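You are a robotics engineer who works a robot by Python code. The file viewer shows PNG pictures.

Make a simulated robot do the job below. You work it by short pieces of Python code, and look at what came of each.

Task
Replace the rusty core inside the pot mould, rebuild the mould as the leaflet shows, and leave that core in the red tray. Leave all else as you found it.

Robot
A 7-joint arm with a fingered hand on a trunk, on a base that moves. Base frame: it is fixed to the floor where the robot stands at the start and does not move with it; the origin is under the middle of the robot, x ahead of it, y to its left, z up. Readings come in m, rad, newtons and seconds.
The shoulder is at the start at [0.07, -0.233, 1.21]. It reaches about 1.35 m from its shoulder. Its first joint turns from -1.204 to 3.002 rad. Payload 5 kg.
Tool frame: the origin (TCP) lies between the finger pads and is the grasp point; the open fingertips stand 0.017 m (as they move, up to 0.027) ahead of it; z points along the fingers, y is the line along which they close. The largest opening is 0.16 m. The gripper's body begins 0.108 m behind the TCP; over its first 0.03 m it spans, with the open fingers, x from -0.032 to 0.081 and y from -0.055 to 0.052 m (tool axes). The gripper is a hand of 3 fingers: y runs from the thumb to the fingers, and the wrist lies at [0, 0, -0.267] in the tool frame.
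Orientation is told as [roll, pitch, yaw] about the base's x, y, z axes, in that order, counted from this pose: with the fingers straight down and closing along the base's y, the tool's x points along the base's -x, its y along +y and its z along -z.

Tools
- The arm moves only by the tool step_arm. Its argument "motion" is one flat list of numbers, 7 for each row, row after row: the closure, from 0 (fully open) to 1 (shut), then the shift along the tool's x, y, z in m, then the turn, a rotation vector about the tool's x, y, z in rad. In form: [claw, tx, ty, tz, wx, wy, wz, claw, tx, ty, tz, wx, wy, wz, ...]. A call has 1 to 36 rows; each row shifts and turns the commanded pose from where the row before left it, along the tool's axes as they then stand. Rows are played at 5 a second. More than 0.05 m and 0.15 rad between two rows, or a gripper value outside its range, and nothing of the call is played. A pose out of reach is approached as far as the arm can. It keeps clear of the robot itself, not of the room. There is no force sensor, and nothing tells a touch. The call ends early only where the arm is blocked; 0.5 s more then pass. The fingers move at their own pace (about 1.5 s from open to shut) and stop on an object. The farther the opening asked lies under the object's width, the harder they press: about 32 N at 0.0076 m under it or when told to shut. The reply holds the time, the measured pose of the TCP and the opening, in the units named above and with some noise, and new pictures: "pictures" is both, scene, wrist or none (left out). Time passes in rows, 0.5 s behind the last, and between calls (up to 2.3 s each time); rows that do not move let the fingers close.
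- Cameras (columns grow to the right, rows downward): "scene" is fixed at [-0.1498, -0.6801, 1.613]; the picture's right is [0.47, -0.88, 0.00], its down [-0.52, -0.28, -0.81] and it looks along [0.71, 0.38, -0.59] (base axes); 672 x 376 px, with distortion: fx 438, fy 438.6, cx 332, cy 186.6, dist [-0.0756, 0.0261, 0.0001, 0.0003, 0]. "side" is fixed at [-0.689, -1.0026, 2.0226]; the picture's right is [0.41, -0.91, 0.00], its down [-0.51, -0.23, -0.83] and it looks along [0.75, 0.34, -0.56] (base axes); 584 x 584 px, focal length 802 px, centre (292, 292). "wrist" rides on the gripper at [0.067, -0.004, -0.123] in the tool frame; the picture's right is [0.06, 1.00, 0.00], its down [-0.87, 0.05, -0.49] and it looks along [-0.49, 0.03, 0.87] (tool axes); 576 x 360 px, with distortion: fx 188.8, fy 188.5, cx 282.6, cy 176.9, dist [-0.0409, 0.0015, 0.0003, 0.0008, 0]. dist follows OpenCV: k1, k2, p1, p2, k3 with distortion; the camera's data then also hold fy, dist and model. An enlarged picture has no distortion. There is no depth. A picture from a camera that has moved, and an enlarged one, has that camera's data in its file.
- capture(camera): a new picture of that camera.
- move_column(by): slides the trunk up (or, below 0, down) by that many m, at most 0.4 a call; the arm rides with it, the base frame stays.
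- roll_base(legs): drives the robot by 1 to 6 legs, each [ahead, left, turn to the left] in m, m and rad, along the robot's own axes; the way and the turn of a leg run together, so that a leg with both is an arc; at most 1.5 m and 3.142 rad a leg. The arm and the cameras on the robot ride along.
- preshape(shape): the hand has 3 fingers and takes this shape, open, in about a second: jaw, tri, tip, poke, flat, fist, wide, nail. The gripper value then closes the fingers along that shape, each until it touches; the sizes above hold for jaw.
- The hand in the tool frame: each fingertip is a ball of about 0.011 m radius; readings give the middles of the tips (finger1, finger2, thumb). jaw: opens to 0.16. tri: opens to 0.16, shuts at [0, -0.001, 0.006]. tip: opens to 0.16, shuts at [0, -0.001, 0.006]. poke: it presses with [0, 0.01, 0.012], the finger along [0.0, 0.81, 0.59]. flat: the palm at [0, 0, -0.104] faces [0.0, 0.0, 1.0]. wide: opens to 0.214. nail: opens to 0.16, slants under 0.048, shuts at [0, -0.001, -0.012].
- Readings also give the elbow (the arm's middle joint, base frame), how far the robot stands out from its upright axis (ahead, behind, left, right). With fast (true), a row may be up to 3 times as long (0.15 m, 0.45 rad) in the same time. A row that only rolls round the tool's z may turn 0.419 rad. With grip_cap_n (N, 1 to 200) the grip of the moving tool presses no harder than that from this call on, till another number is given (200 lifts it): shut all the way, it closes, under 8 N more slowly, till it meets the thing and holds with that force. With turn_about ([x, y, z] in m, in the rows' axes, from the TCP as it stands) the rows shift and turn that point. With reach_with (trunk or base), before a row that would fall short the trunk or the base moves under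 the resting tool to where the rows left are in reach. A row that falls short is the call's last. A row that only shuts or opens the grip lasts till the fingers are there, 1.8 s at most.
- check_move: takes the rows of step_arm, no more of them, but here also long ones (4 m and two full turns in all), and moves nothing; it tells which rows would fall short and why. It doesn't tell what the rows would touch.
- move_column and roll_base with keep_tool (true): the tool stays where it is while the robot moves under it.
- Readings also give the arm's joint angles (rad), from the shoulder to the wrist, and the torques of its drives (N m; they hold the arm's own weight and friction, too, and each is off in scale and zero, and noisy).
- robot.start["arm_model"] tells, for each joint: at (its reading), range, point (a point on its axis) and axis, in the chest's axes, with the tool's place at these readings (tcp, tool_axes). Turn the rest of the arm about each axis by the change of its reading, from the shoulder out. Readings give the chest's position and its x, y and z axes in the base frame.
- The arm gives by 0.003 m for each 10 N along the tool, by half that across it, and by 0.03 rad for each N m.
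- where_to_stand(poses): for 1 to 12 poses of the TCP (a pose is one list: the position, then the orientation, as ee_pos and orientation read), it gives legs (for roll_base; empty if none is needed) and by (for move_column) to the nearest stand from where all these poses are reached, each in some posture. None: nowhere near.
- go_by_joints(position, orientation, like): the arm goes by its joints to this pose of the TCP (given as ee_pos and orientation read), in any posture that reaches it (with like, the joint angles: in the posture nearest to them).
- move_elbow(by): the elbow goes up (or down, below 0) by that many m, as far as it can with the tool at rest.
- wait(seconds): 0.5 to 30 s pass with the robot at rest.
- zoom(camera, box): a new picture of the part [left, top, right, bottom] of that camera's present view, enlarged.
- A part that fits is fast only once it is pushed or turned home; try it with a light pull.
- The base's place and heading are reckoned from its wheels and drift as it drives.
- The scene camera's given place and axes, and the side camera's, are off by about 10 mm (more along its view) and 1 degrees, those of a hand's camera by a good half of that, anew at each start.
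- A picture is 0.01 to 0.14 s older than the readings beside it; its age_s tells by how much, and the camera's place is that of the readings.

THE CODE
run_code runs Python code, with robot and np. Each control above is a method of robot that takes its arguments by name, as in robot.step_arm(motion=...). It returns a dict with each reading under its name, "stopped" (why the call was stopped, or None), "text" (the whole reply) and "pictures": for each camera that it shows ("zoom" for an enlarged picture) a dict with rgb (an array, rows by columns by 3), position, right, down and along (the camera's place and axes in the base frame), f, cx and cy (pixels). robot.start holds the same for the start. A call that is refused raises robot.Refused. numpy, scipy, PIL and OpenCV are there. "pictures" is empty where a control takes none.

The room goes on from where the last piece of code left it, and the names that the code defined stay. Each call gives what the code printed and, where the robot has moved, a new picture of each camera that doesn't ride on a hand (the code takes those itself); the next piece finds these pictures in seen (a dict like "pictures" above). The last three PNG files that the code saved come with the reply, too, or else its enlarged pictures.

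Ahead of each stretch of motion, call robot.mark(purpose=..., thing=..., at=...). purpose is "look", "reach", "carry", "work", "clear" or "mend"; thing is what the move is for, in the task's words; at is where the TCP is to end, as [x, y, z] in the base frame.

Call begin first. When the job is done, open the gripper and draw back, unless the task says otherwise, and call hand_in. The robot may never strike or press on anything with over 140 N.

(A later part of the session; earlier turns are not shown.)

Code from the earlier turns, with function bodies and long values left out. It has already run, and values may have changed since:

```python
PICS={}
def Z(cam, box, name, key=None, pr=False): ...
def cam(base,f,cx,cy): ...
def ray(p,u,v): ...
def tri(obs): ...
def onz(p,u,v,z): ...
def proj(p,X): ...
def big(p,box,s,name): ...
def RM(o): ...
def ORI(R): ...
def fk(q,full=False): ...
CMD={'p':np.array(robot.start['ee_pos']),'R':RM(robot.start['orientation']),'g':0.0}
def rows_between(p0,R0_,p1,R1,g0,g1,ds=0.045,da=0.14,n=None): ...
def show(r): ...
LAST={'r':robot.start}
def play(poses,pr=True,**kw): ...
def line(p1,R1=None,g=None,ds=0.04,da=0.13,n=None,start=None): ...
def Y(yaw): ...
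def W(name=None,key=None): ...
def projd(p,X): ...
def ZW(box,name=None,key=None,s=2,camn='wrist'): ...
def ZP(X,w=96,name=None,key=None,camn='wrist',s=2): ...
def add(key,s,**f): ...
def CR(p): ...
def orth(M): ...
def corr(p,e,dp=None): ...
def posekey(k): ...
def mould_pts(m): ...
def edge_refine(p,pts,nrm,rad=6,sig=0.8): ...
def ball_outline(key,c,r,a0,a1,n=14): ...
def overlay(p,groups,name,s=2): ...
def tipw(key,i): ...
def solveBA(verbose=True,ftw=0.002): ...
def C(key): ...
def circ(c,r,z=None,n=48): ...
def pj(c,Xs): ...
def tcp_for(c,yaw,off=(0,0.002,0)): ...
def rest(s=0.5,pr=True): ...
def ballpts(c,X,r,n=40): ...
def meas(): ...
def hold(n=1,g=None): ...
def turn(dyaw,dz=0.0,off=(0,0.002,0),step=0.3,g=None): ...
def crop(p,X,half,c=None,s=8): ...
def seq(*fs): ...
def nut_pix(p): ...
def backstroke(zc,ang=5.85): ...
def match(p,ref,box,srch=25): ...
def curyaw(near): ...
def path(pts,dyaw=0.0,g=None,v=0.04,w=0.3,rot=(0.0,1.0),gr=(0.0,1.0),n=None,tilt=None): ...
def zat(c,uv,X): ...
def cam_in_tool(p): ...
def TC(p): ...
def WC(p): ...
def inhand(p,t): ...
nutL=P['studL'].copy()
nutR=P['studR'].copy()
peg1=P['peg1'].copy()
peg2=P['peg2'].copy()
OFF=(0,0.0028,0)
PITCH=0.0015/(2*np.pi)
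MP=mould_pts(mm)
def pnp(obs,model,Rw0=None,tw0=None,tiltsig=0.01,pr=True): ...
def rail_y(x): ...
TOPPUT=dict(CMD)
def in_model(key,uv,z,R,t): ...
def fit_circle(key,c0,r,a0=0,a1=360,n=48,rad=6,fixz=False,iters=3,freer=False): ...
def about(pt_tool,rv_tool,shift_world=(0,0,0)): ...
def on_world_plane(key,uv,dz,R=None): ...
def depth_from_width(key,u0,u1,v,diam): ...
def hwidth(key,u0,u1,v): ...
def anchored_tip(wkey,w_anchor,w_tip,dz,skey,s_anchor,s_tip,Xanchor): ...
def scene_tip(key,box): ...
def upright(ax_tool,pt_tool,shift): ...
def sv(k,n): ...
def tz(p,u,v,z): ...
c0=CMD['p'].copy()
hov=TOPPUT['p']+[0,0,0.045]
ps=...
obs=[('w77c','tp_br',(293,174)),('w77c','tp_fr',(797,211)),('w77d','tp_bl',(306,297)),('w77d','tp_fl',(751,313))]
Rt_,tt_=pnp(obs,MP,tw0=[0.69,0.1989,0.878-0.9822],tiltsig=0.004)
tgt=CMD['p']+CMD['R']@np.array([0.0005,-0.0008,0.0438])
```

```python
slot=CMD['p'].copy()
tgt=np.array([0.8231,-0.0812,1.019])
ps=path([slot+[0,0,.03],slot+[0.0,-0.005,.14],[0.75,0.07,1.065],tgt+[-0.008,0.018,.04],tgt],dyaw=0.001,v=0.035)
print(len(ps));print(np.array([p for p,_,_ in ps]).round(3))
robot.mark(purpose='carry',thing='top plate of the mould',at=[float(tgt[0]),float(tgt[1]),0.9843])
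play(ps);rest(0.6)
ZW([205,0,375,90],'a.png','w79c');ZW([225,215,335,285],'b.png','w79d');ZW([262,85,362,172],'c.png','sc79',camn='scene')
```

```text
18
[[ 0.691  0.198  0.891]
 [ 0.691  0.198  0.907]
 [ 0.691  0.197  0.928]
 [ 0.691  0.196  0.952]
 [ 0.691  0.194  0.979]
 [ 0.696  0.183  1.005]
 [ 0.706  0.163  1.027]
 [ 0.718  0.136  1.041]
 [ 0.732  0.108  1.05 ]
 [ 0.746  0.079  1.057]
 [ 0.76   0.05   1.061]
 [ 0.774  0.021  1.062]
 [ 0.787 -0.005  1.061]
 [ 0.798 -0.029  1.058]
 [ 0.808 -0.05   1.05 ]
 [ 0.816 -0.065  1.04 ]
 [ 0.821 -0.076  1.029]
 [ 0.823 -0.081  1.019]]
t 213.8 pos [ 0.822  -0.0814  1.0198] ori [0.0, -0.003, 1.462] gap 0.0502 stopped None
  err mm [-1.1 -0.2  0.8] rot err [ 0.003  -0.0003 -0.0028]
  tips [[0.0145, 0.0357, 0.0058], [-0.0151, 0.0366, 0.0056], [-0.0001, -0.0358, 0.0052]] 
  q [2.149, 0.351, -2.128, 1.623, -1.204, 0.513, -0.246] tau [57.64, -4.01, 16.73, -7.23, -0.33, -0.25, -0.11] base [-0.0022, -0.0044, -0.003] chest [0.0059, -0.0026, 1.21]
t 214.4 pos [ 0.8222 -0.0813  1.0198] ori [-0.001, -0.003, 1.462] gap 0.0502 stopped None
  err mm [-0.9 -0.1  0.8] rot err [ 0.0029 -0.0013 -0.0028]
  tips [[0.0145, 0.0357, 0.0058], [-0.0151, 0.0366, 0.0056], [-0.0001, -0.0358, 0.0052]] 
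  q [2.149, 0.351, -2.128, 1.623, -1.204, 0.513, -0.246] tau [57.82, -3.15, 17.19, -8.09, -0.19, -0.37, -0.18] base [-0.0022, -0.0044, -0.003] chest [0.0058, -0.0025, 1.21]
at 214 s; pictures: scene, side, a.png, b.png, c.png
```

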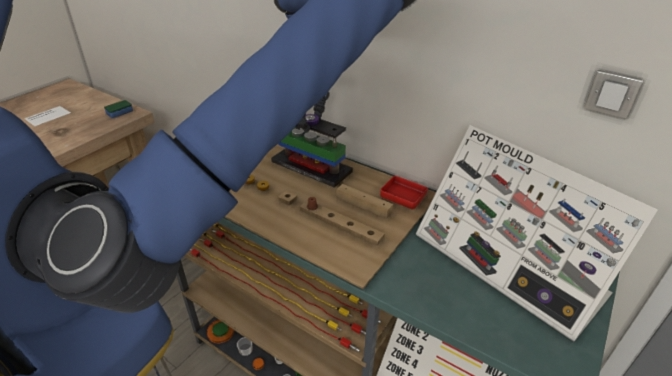

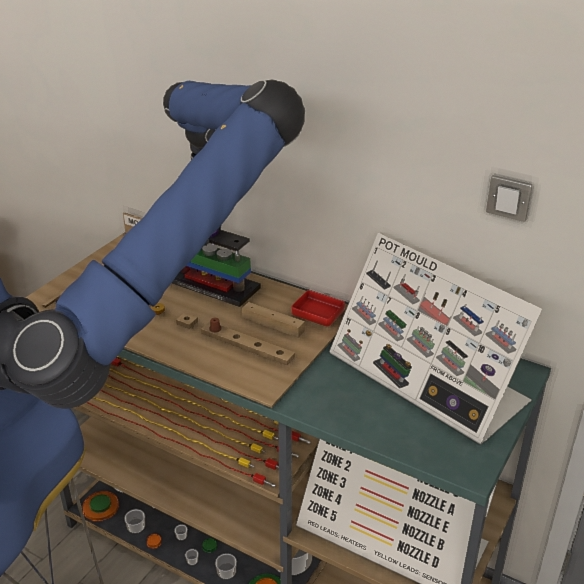

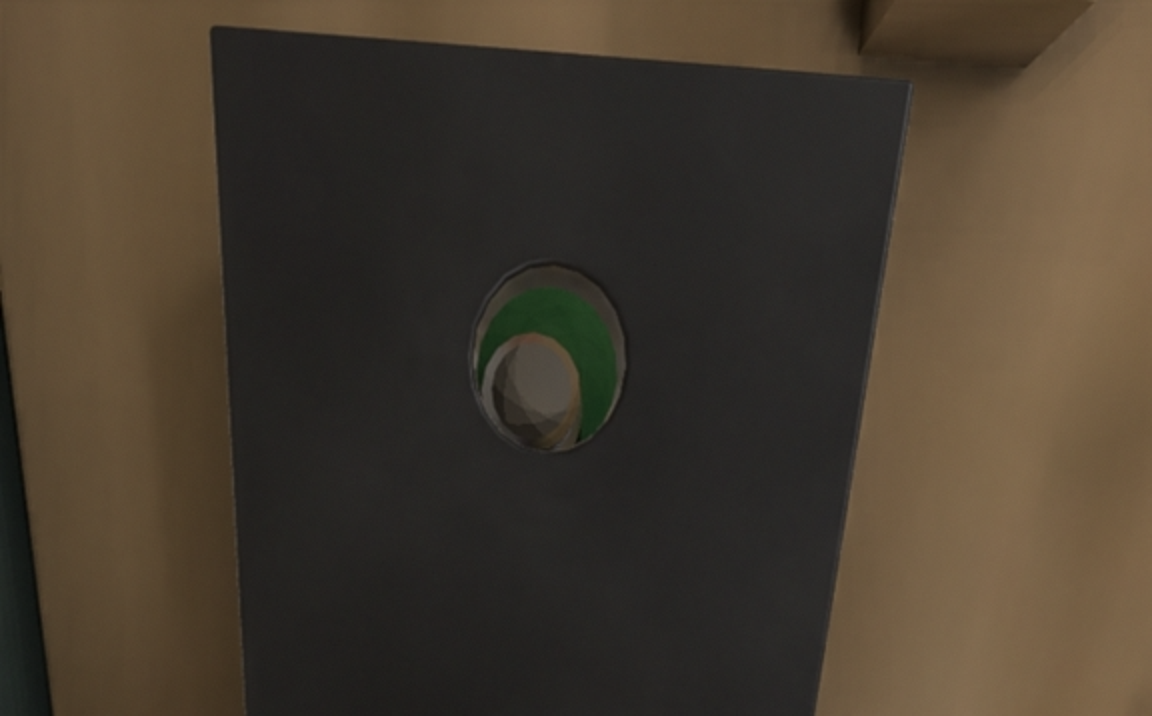

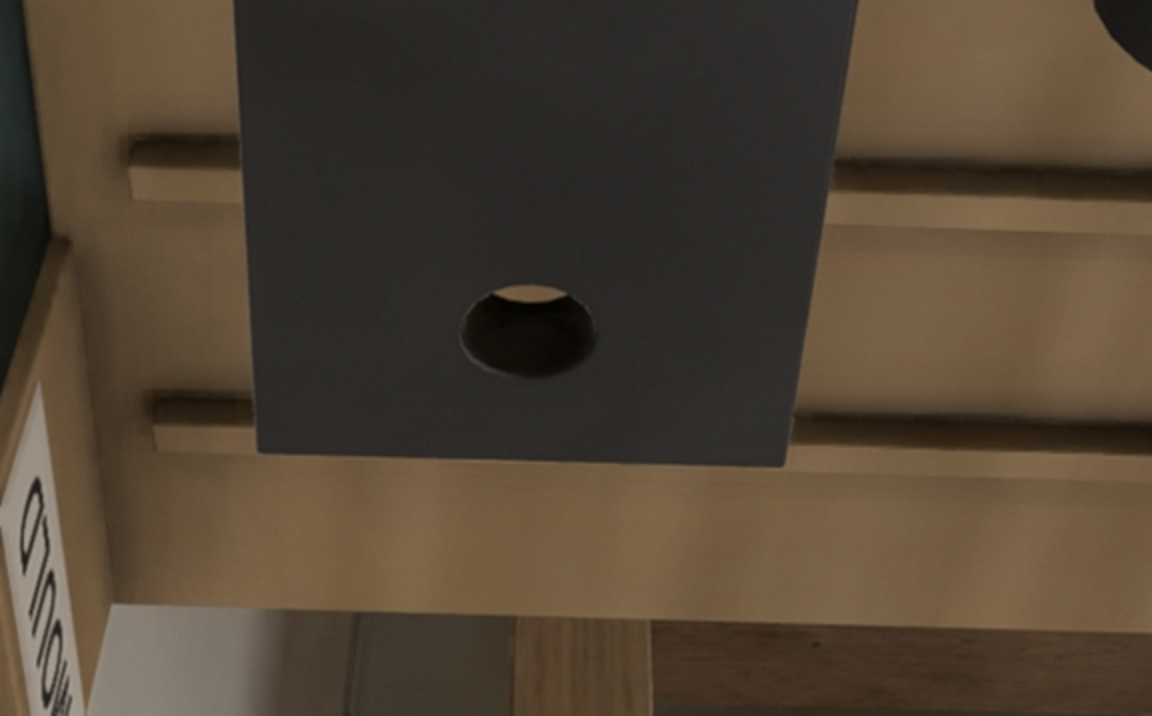

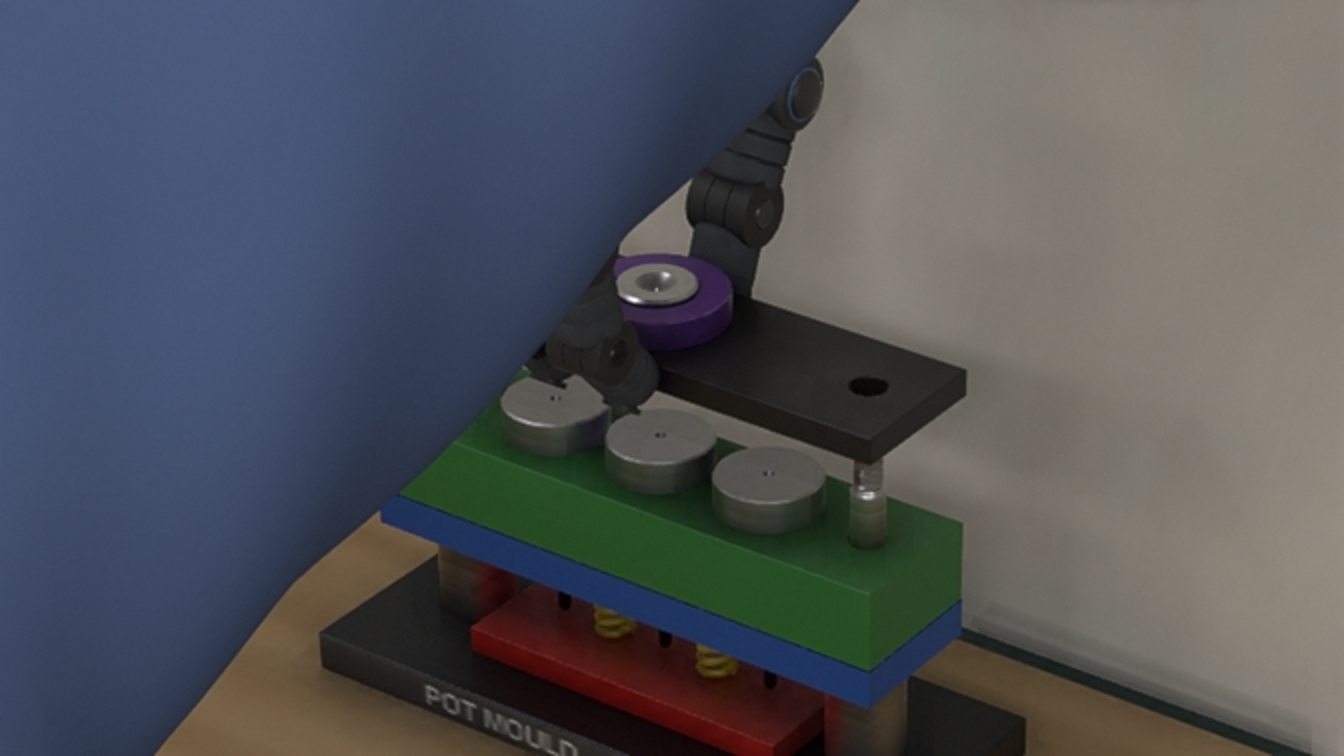

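```python
s=tz(PICS['w79c'],531,393,0.0198);h=(tz(PICS['w79c'],552,259,0.0018)+tz(PICS['w79c'],546,452,0.0018))/2
print(s,h,s-h)
d=(s-h)[:2]*0.85
p0=CMD['p']+CMD['R']@np.r_[d,0]
ps=[(p0+[0,0,-dz],CMD['R'],1.0) for dz in (0.002,0.005,0.009,0.013,0.017,0.021)]
play(ps);rest(0.5)
ZW([205,0,375,90],'a.png','w80c');ZW([225,215,335,285],'b.png','w80d')
```

```text
[ 0.0845 -0.0012  0.0198] [0.0852 0.0001 0.0018] [-0.0008 -0.0013  0.018 ]
t 216.0 pos [ 0.8238 -0.0815  0.9999] ori [0.0, -0.002, 1.465] gap 0.0502 stopped None
  err mm [-0.5 -0.8  1.9] rot err [ 0.002  -0.0002  0.0002]
  tips [[0.0145, 0.0357, 0.0058], [-0.0151, 0.0366, 0.0056], [-0.0001, -0.0358, 0.0052]] 
  q [2.128, 0.347, -2.138, 1.628, -1.183, 0.492, -0.236] tau [58.03, -2.89, 17.19, -7.21, -0.26, -0.42, -0.13] base [-0.0022, -0.0044, -0.003] chest [0.0068, -0.0034, 1.2092]
t 216.5 pos [ 0.8246 -0.0796  0.9989] ori [-0.001, -0.002, 1.463] gap 0.0502 stopped None
  err mm [0.3 1.1 0.9] rot err [ 0.0019 -0.0012 -0.0018]
  tips [[0.0145, 0.0357, 0.0058], [-0.0151, 0.0366, 0.0056], [-0.0001, -0.0358, 0.0052]] 
  q [2.126, 0.347, -2.138, 1.625, -1.183, 0.492, -0.237] tau [57.99, -3.35, 16.98, -6.85, -0.19, -0.36, -0.06] base [-0.0022, -0.0044, -0.003] chest [0.0067, -0.0035, 1.2092]
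at 216 s; pictures: scene, side, a.png, b.png
```

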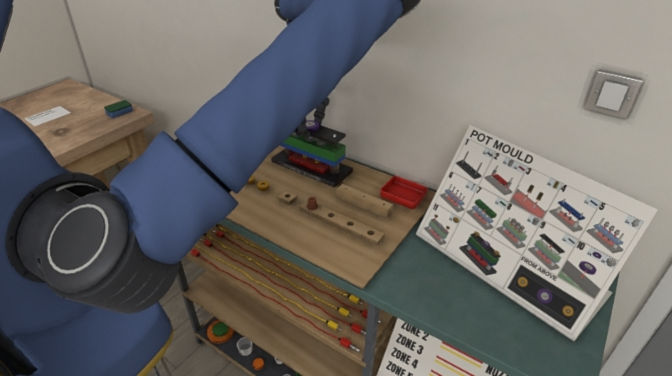

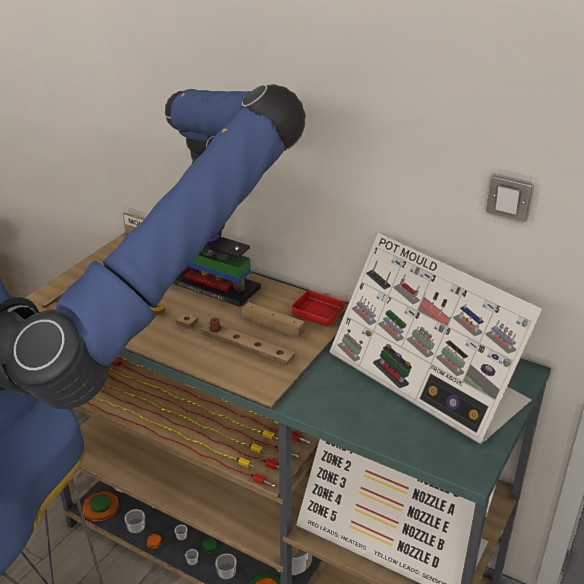

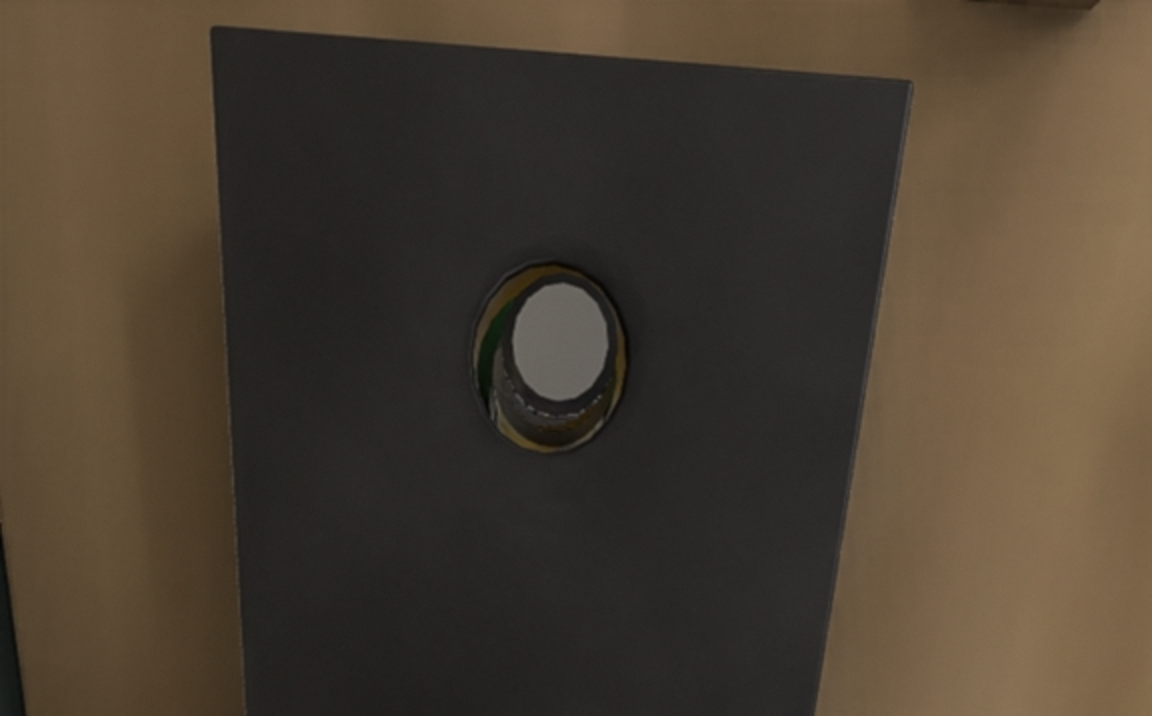

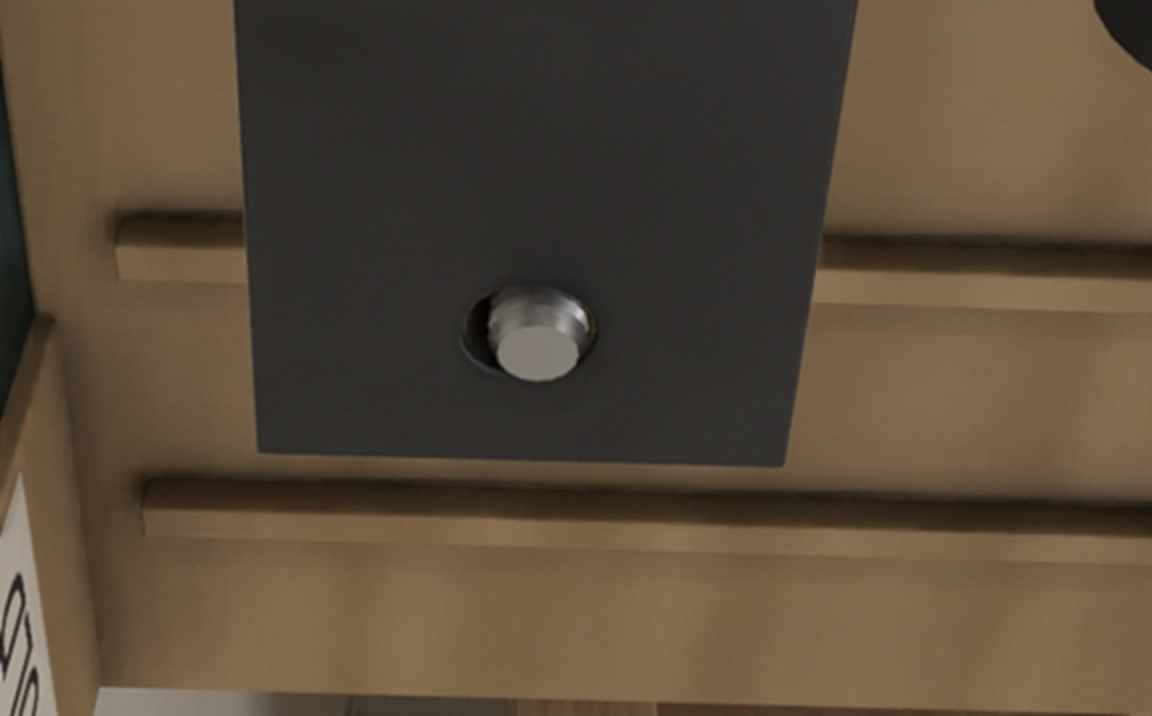

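```python
p0=CMD['p']+CMD['R']@np.array([0.0005,0.0009,0])
ps=[(np.array([p0[0],p0[1],z]),CMD['R'],1.0) for z in (0.996,0.993,0.990,0.987,0.9845,0.9828,0.9815)]
play(ps);rest(0.5)
ZW([205,0,375,90],'a.png','w81c');ZW([262,105,362,192],'b.png','sc81',camn='scene');sv('sc32','c.png')
```

```text
t 218.0 pos [ 0.8214 -0.0812  0.984 ] ori [-0.003, -0.002, 1.465] gap 0.0502 stopped None
  err mm [-1.9 -0.1  2.5] rot err [ 0.0017 -0.0032  0.0002]
  tips [[0.0145, 0.0357, 0.0058], [-0.0151, 0.0366, 0.0056], [-0.0001, -0.0358, 0.0052]] 
  q [2.108, 0.351, -2.138, 1.635, -1.173, 0.471, -0.229] tau [54.97, -3.38, 14.57, -6.74, -0.54, -0.27, -0.08] base [-0.0022, -0.0044, -0.003] chest [0.0066, -0.0035, 1.2093]
t 218.5 pos [ 0.8214 -0.0813  0.984 ] ori [-0.001, -0.002, 1.465] gap 0.0502 stopped None
  err mm [-1.9 -0.2  2.5] rot err [ 0.0019 -0.0012  0.0002]
  tips [[0.0145, 0.0357, 0.0058], [-0.0151, 0.0366, 0.0056], [-0.0001, -0.0358, 0.0052]] 
  q [2.108, 0.351, -2.138, 1.634, -1.173, 0.473, -0.23] tau [54.57, -3.35, 14.36, -6.25, -0.85, -0.18, -0.16] base [-0.0022, -0.0044, -0.003] chest [0.0064, -0.0033, 1.2093]
at 219 s; pictures: scene, side, a.png, b.png, c.png
```

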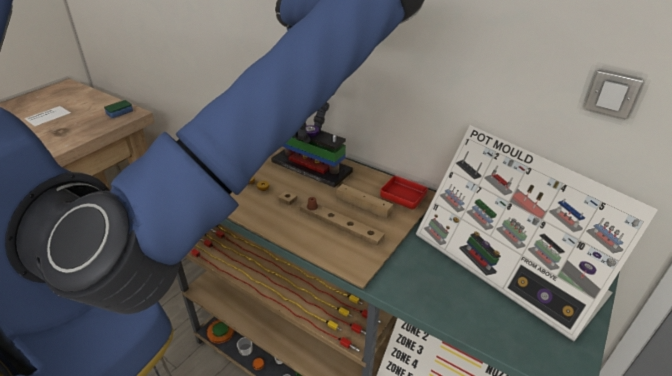

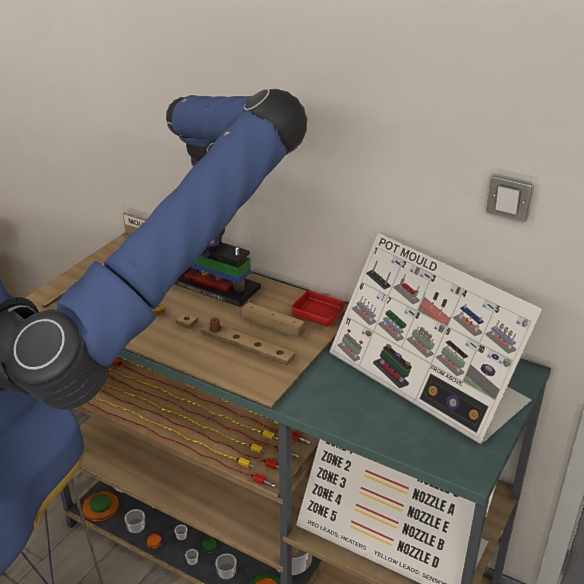

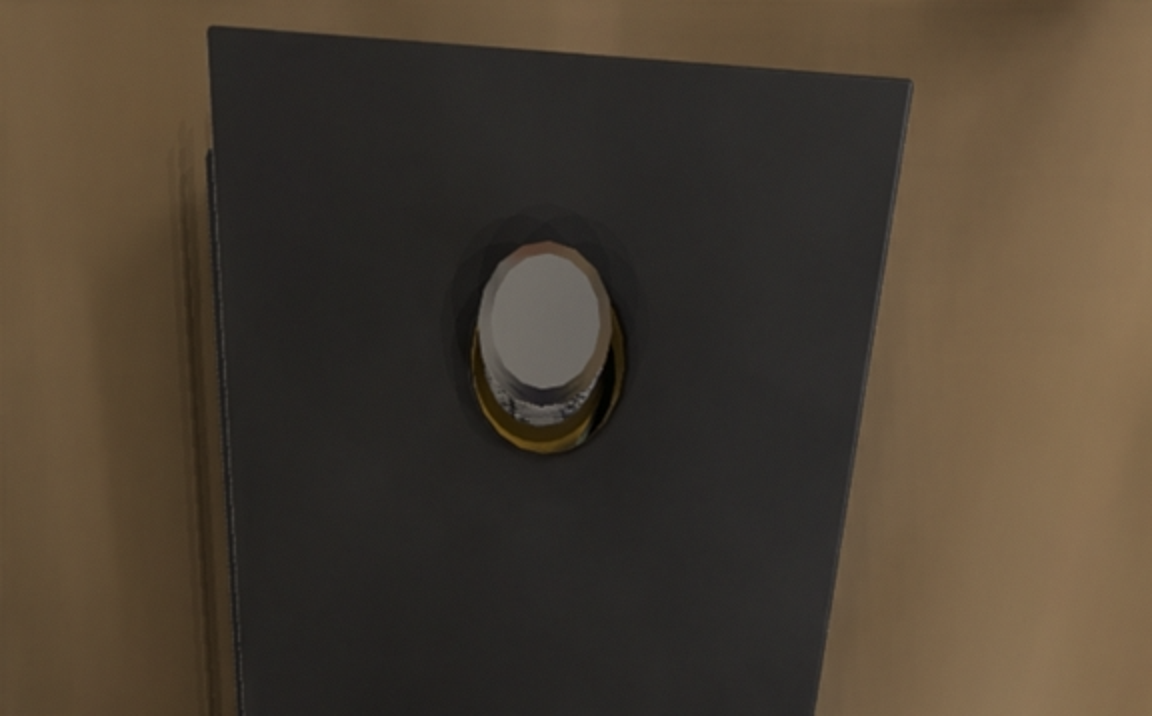

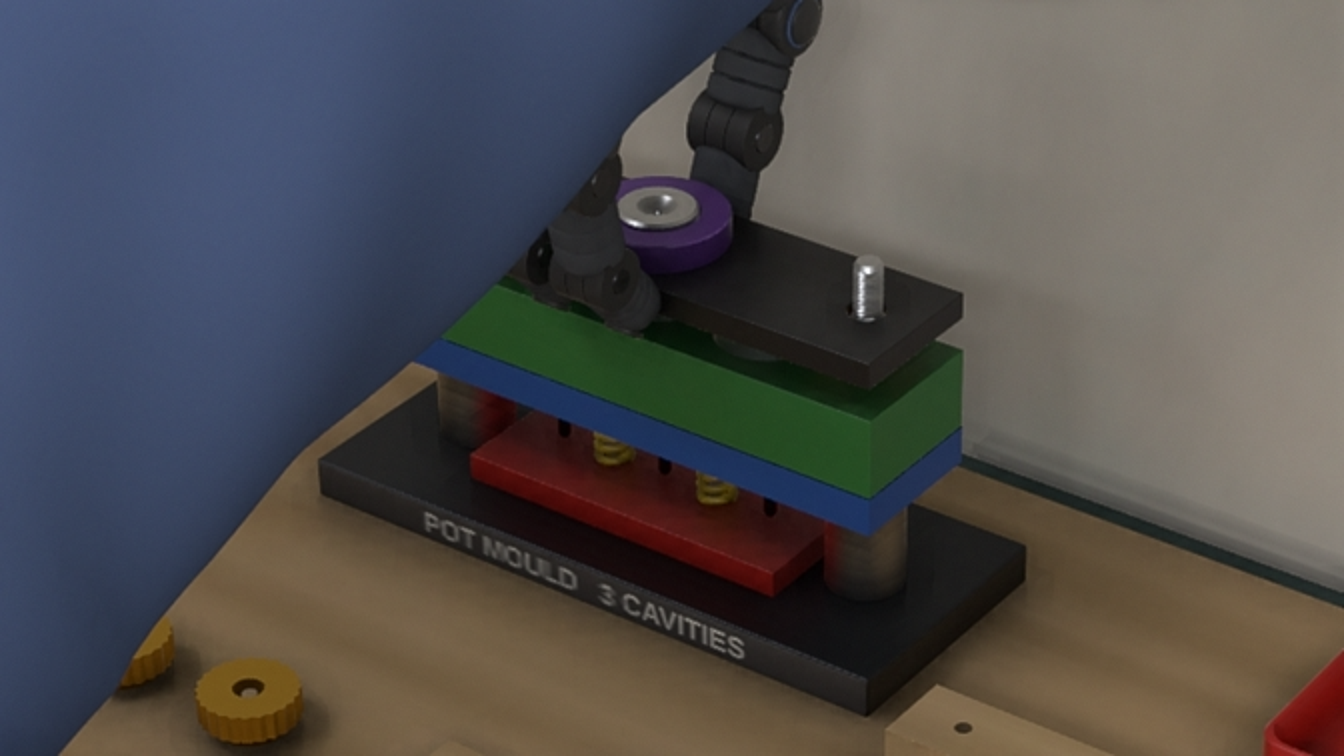

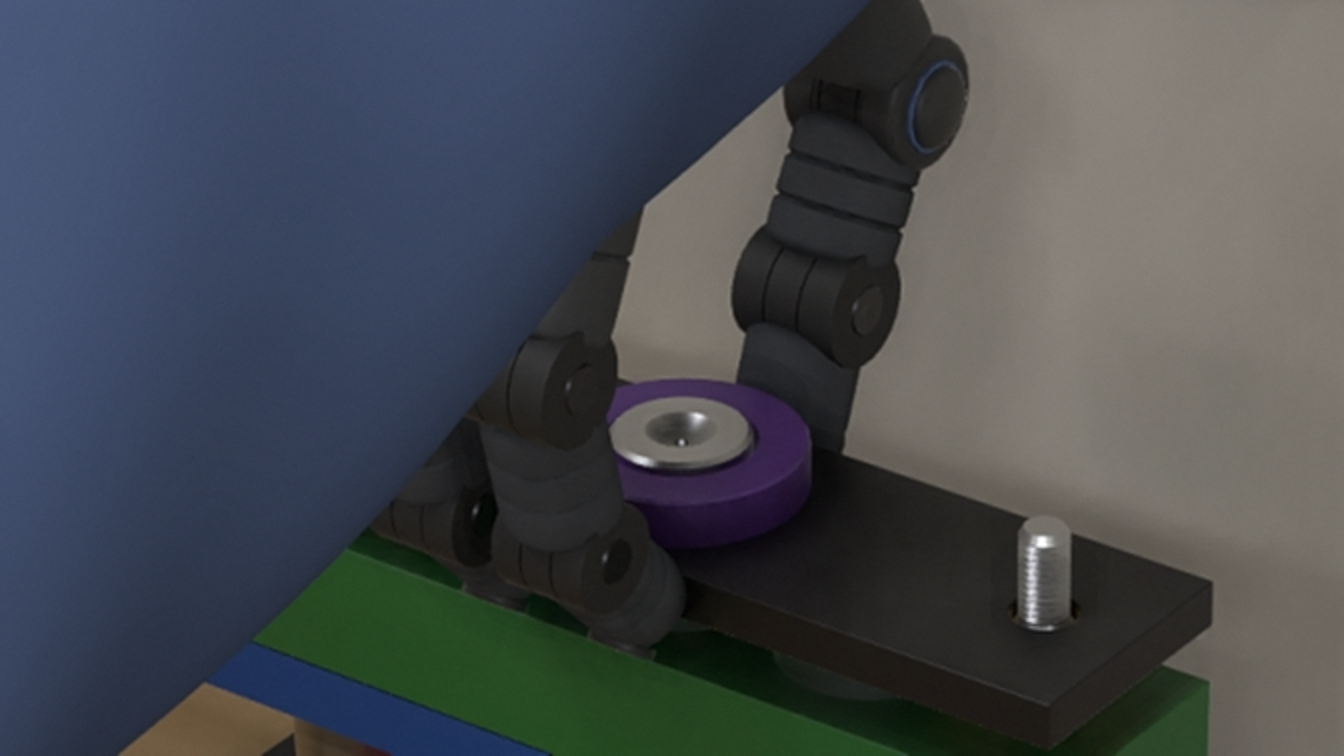

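```python
ZW([275,100,345,150],'a.png','sc82',camn='scene')
for k in PICS:
    p=PICS[k]
    if 'cmd' in p and k[0] in 'ws' and any(k[1:].lstrip('c').startswith(str(i)) and not k[1:].lstrip('c')[len(str(i)):][:1].isdigit() for i in range(4,32)):
        print(k,np.round(p['cmd']['p'],4),'yaw',round(ORI(p['cmd']['R'])[2],3),'g',round(float(p['cmd']['g']),2),'q7',p['state']['joints'][-1] if 'joints' in p['state'] else '',round(p['f']),round(p['cx']),round(p['cy']))
print(LAST['r'].keys());print(nutL,nutR,peg1,peg2,OFF,PITCH)
```

```text
w4a [0.8294 0.0018 1.022 ] yaw -1.45 g 0.62 q7  668 280 186
w4b [0.8294 0.0018 1.022 ] yaw -1.45 g 0.62 q7  655 280 -80
w4c [0.8294 0.0018 1.022 ] yaw -1.45 g 0.62 q7  496 449 296
sc4 [0.8294 0.0018 1.022 ] yaw -1.45 g 0.62 q7  2526 493 588
w5a [0.8293 0.0034 1.0007] yaw -1.45 g 0.66 q7  668 280 186
w6a [0.8293 0.0034 1.0007] yaw -1.45 g 1.0 q7  668 280 186
w7a [0.8293 0.0034 1.0037] yaw -1.45 g 1.0 q7  668 280 186
w8a [0.8314 0.0016 1.0032] yaw 0.05 g 1.0 q7  668 280 186
sc8 [0.8314 0.0016 1.0032] yaw 0.05 g 1.0 q7  3290 502 652
w9a [0.8314 0.0016 1.0072] yaw 0.05 g 1.0 q7  668 280 186
sc9 [0.8314 0.0016 1.0072] yaw 0.05 g 1.0 q7  3290 502 652
w10a [0.8296 0.0047 1.0052] yaw -2.133 g 1.0 q7  668 280 186
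sc10 [0.8296 0.0047 1.0052] yaw -2.133 g 1.0 q7  3290 502 652
w11a [0.8294 0.0041 1.0092] yaw -1.833 g 1.0 q7  668 280 186
sc11 [0.8294 0.0041 1.0092] yaw -1.833 g 1.0 q7  3290 502 652
w12a [0.8293 0.0033 1.0027] yaw -1.4 g 0.73 q7  668 280 186
sc12 [0.8293 0.0033 1.0027] yaw -1.4 g 0.73 q7  3290 502 652
w13a [0.8294 0.0042 1.0072] yaw -1.883 g 1.0 q7  668 280 186
sc13 [0.8294 0.0042 1.0072] yaw -1.883 g 1.0 q7  3290 502 652
w14a [0.8294 0.004  1.0112] yaw -1.783 g 1.0 q7  668 280 186
sc14 [0.8294 0.004  1.0112] yaw -1.783 g 1.0 q7  3290 502 652
w15a [0.8293 0.0033 1.0046] yaw -1.4 g 0.73 q7  668 280 186
w16a [0.8323 0.0019 1.0084] yaw 0.5 g 1.0 q7  668 280 186
sc16 [0.8323 0.0019 1.0084] yaw 0.5 g 1.0 q7  3290 502 652
w17a [0.8294 0.0041 1.0104] yaw -1.833 g 1.0 q7  668 280 186
sc17 [0.8294 0.0041 1.0104] yaw -1.833 g 1.0 q7  3290 502 652
w18a [0.8293 0.0033 1.0048] yaw -1.4 g 0.73 q7  668 280 186
w19a [0.8294 0.0041 1.0118] yaw -1.833 g 1.0 q7  668 280 186
sc19 [0.8294 0.0041 1.0118] yaw -1.833 g 1.0 q7  3290 502 652
w20a [0.6664 0.0349 0.95  ] yaw 1.47 g 1.0 q7  580 281 240
w20 [0.6664 0.0349 0.95  ] yaw 1.47 g 1.0 q7  189 283 177
w21a [0.6664 0.0349 0.95  ] yaw 1.47 g 1.0 q7  531 281 293
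w21b [0.6664 0.0349 0.95  ] yaw 1.47 g 1.0 q7  516 765 246
w21c [0.6664 0.0349 0.95  ] yaw 1.47 g 1.0 q7  668 280 186
w22a [0.667  0.0359 0.88  ] yaw 1.47 g 1.0 q7  668 280 186
w23a [0.667  0.0359 0.879 ] yaw 1.47 g 0.7 q7  668 280 186
w24a [ 0.8115 -0.1658  1.022 ] yaw -1.7 g 0.68 q7  668 280 186
w24b [ 0.8115 -0.1658  1.022 ] yaw -1.7 g 0.68 q7  369 506 184
w25a [ 0.811  -0.1651  0.9998] yaw -1.7 g 0.68 q7  668 280 186
w26a [ 0.8165 -0.1648  1.0112] yaw 1.81 g 1.0 q7  668 280 186
w27a [ 0.6613 -0.018   0.94  ] yaw 1.464 g 1.0 q7  668 280 186
w27b [ 0.6613 -0.018   0.94  ] yaw 1.464 g 1.0 q7  288 536 319
w28a [ 0.6602 -0.0203  0.879 ] yaw 1.464 g 1.0 q7  668 280 186
w29a [ 0.6602 -0.0203  0.879 ] yaw 1.464 g 0.7 q7  668 280 186
w30a [ 0.8232 -0.0819  1.025 ] yaw 1.464 g 0.5 q7  668 280 186
w30b [ 0.8232 -0.0819  1.025 ] yaw 1.464 g 0.5 q7  240 285 210
w30c [ 0.8232 -0.0819  1.025 ] yaw 1.464 g 0.5 q7  784 256 723
w30d [ 0.8232 -0.0819  1.025 ] yaw 1.464 g 0.5 q7  1109 316 -136
w31a [ 0.8224 -0.0813  0.9843] yaw 1.464 g 0.55 q7  668 280 186
dict_keys(['stopped', 'text', 'time', 'ee_pos', 'orientation', 'finger_gap', 'shape', 'fingertips', 'joint angles', 'joint torques', 'elbow', 'trunk travel left (down, up)', 'robot x, y, heading', 'stands out', 'chest position', 'chest axes', 'pictures'])
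[0.8322 0.0024 0.9995] [ 0.8141 -0.1662  0.9995] [0.6651 0.0355 0.8733] [ 0.6592 -0.0188  0.8735] (0, 0.0028, 0) 0.000238732414637843
at 219 s; pictures: a.png
```

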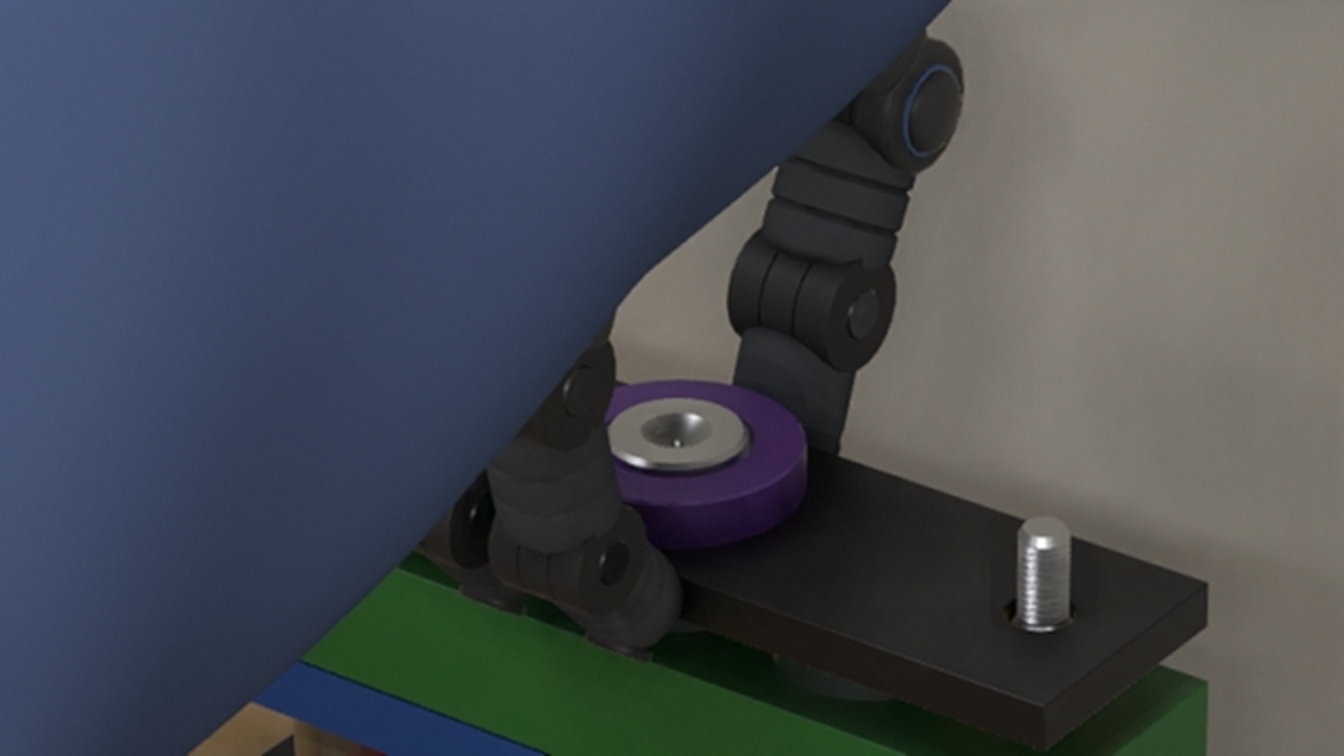

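```python
c0=CMD['p'].copy()
robot.mark(purpose='clear',thing='top plate of the mould',at=(c0+[0,0,0.002]).tolist())
play([(c0+[0,0,0.0015],CMD['R'],0.53)])
hov=np.array([0.6675,0.0357,0.905])
robot.mark(purpose='reach',thing='left brass nut of the mould',at=[0.6675,0.0357,0.879])
ps=path([c0+[0,0,.03],c0+[-0.012,0.008,.065],[0.70,0.015,1.02],hov+[0,0,.045],hov],dyaw=1.47-ORI(CMD['R'])[2],g=0.66,gr=(0.35,0.9),v=0.04)
print(np.array([p for p,_,_ in ps]).round(3))
play(ps);rest(0.5)
NB=[205,125,365,225]
ZW(NB,'a.png','w83a');sv('w23a','b.png');ZW([262,105,362,192],'c.png','sc83',camn='scene')
```

```text
t 219.2 pos [ 0.8214 -0.0814  0.9835] ori [0.0, 0.001, 1.465] gap 0.0562 stopped None
  err mm [-1.9 -0.3  0.5] rot err [-0.001   0.0001  0.0002]
  tips [[0.0153, 0.0397, 0.0059], [-0.0158, 0.0397, 0.0064], [0.0003, -0.0385, 0.0045]] 
  q [2.107, 0.351, -2.138, 1.634, -1.175, 0.471, -0.23] tau [55.75, -3.62, 15.32, -7.32, -0.3, -0.31, -0.11] base [-0.0022, -0.0044, -0.003] chest [0.0063, -0.0034, 1.2092]
[[ 0.823 -0.081  0.998]
 [ 0.82  -0.079  1.021]
 [ 0.803 -0.066  1.038]
 [ 0.776 -0.045  1.037]
 [ 0.747 -0.022  1.031]
 [ 0.719 -0.     1.02 ]
 [ 0.693  0.019  1.   ]
 [ 0.678  0.029  0.971]
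 [ 0.671  0.034  0.943]
 [ 0.668  0.035  0.92 ]
 [ 0.668  0.036  0.905]]
t 222.0 pos [0.6674 0.0379 0.9033] ori [-0.002, 0.001, 1.465] gap 0.0545 stopped None
  err mm [-0.1  2.2 -1.7] rot err [-0.0012 -0.0019 -0.005 ]
  tips [[0.0147, 0.0388, 0.0064], [-0.0157, 0.0385, 0.0059], [0.0003, -0.0385, 0.0045]] 
  q [2.019, 0.265, -2.028, 1.943, -1.112, 0.281, 0.182] tau [51.69, -1.0, 16.3, -2.99, -0.11, -0.31, 0.02] base [-0.0022, -0.0044, -0.003] chest [0.0066, -0.0033, 1.21]
t 222.5 pos [0.6673 0.038  0.9037] ori [-0.002, -0.001, 1.465] gap 0.0545 stopped None
  err mm [-0.2  2.3 -1.3] rot err [ 0.0008 -0.0021 -0.005 ]
  tips [[0.0147, 0.0388, 0.0064], [-0.0157, 0.0385, 0.0059], [0.0003, -0.0385, 0.0045]] 
  q [2.021, 0.265, -2.028, 1.944, -1.11, 0.281, 0.182] tau [51.12, -0.07, 17.27, -3.45, -0.16, -0.2, -0.01] base [-0.0022, -0.0044, -0.003] chest [0.0063, -0.0032, 1.21]
at 223 s; pictures: scene, side, a.png, b.png, c.png
```

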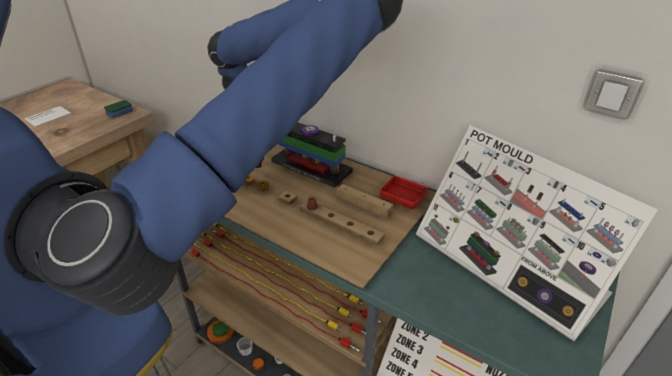

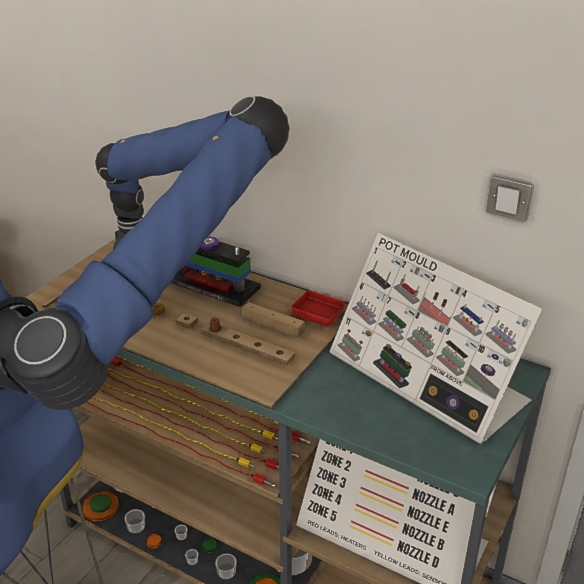

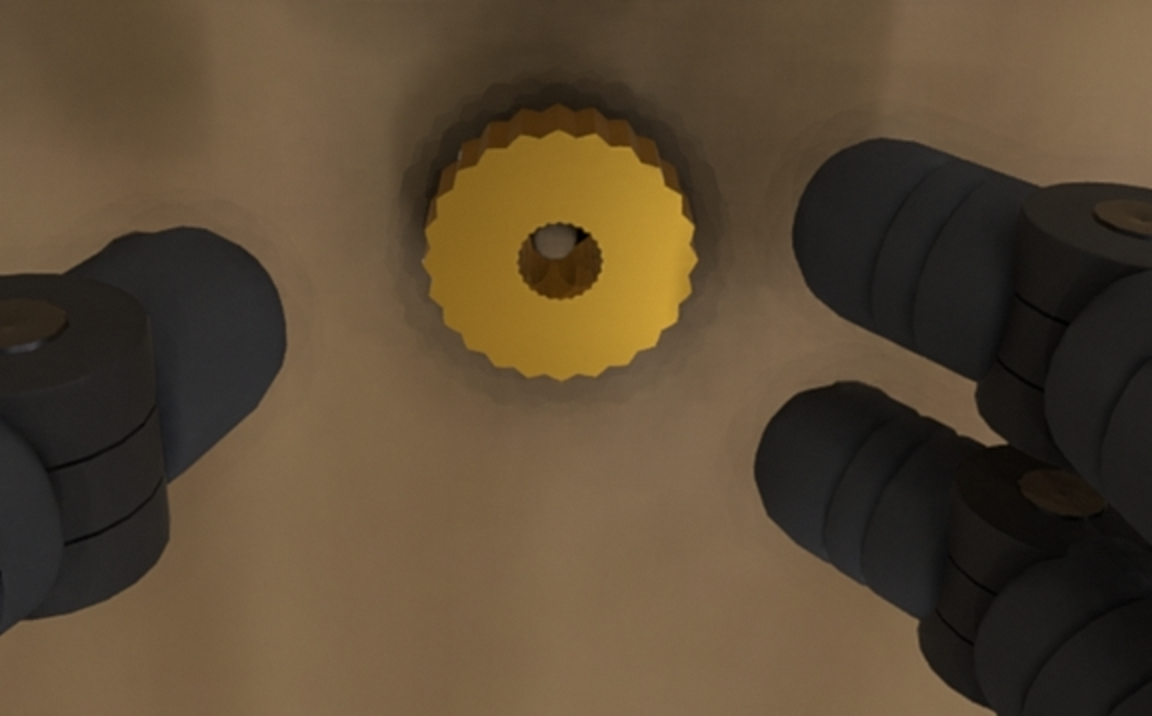

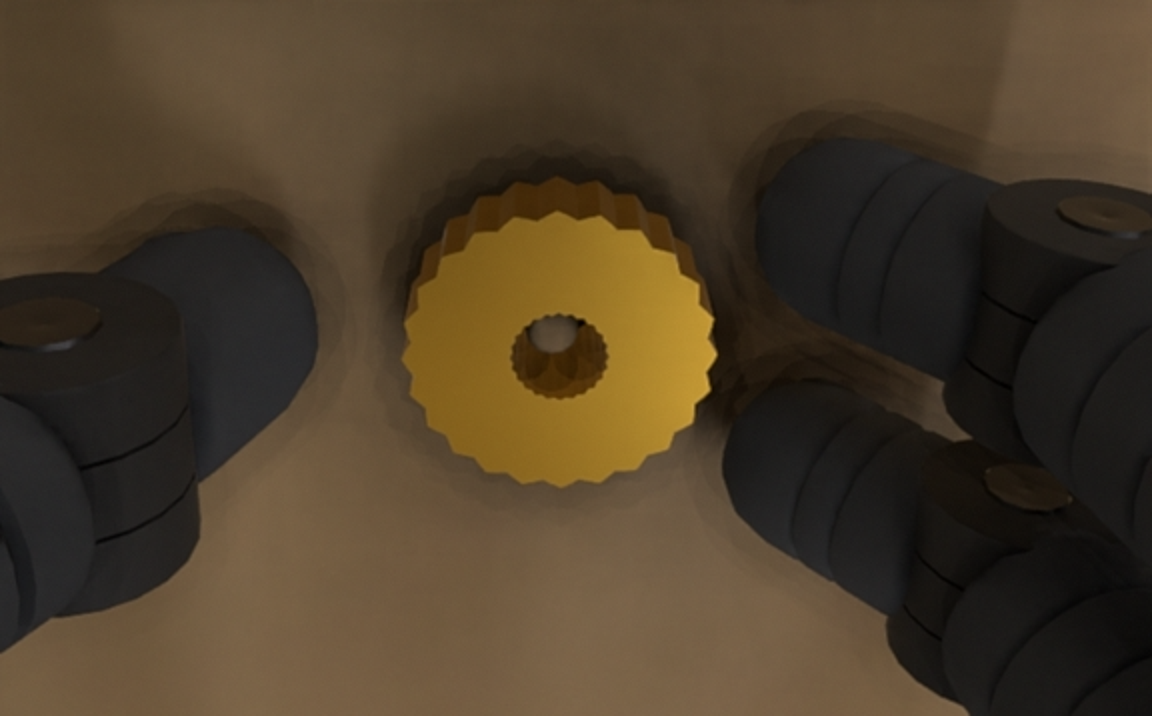

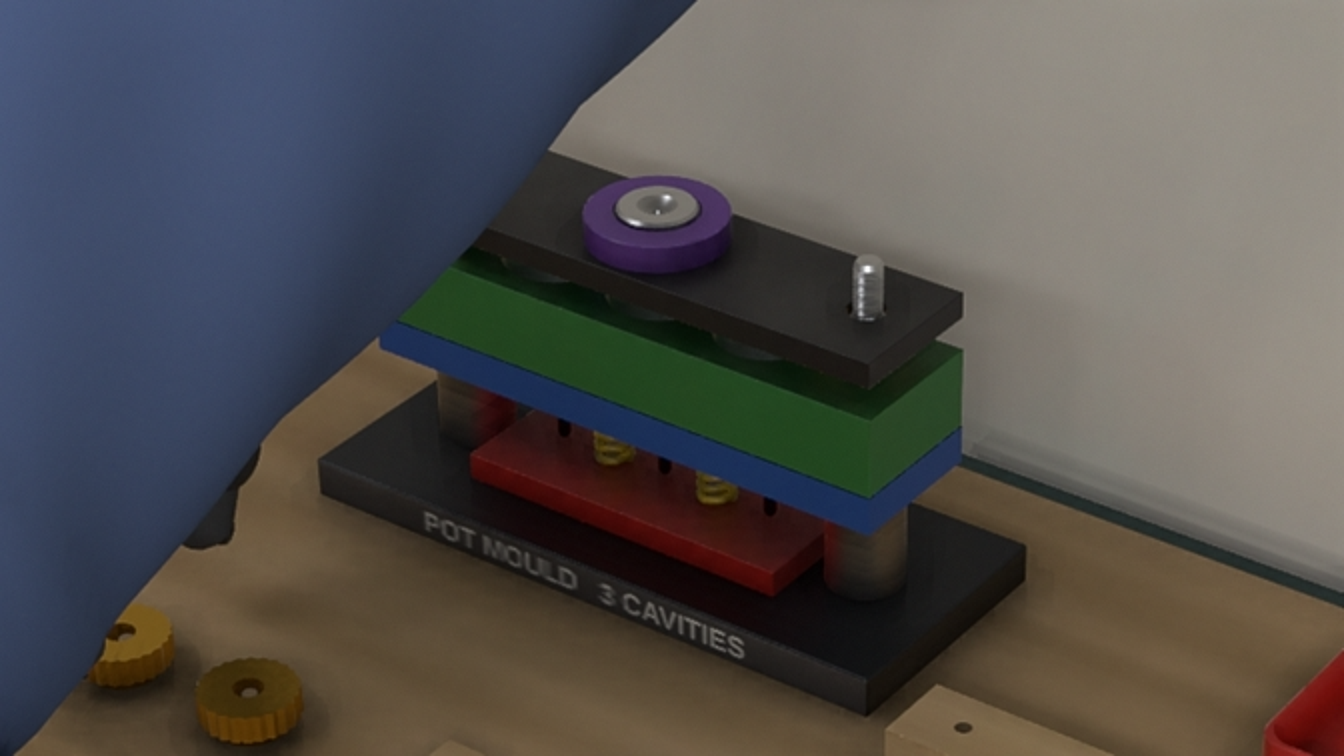

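```python
print(nut_pix(PICS['w83a']),nut_pix(PICS['w23a']),nut_pix(PICS['w22a']),nut_pix(PICS['w19a']))
def nut_tool(p,D=0.034):
    """nut top centre in the tool frame from the bore pixel and the wheel's width"""
    im=p['rgb'].astype(float);y=((im[...,0]-im[...,2])>45)&(im[...,2]<0.45*im[...,0])
    from scipy import ndimage as ni
    lab,n=ni.label(y);u,v=nut_pix(p)/2
    i=1+np.argmax(ni.sum(y,lab,range(1,n+1)));mk=ni.binary_fill_holes(lab==i)
    w=np.mean([mk[r].sum() for r in range(int(v)-8,int(v)+9)])
    return u*2,v*2,w*2
for k in ['w83a','w23a','w22a','w29a','w25a','w5a']:
    try:print(k,nut_tool(PICS[k]),PICS[k]['state']['ee_pos'])
    except Exception as e:print(k,e)
print(tz(PICS['w23a'],560,357,0.002),tz(PICS['w83a'],560,260,0.0265))
sv('w19a','a.png');sv('sc19','b.png');sv('w25a','c.png')
```

```text
[556.9433 241.3003] [553.8437 334.3548] [554.4021 338.0206] [556.9882 341.9714]
w83a (np.float64(556.943342776204), np.float64(241.30028328611897), np.float64(270.8235294117647)) [0.6673, 0.038, 0.9037]
w23a (np.float64(553.8436724565756), np.float64(334.35483870967744), np.float64(309.52941176470586)) [0.6672, 0.037, 0.8794]
w22a (np.float64(554.4020618556701), np.float64(338.02061855670104), np.float64(284.0)) [0.6666, 0.0361, 0.8798]
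w29a (np.float64(544.45), np.float64(343.58214285714286), np.float64(311.7647058823529)) [0.6604, -0.0195, 0.8793]
w25a (np.float64(560.6086956521739), np.float64(357.2880434782609), np.float64(308.70588235294116)) [0.8102, -0.1651, 1.0009]
w5a (np.float64(564.9645390070922), np.float64(356.20283687943265), np.float64(310.70588235294116)) [0.8289, 0.0023, 0.9994]
[-0.0004  0.0029  0.002 ] [0.0001 0.0031 0.0265]
at 223 s; pictures: a.png, b.png, c.png
```

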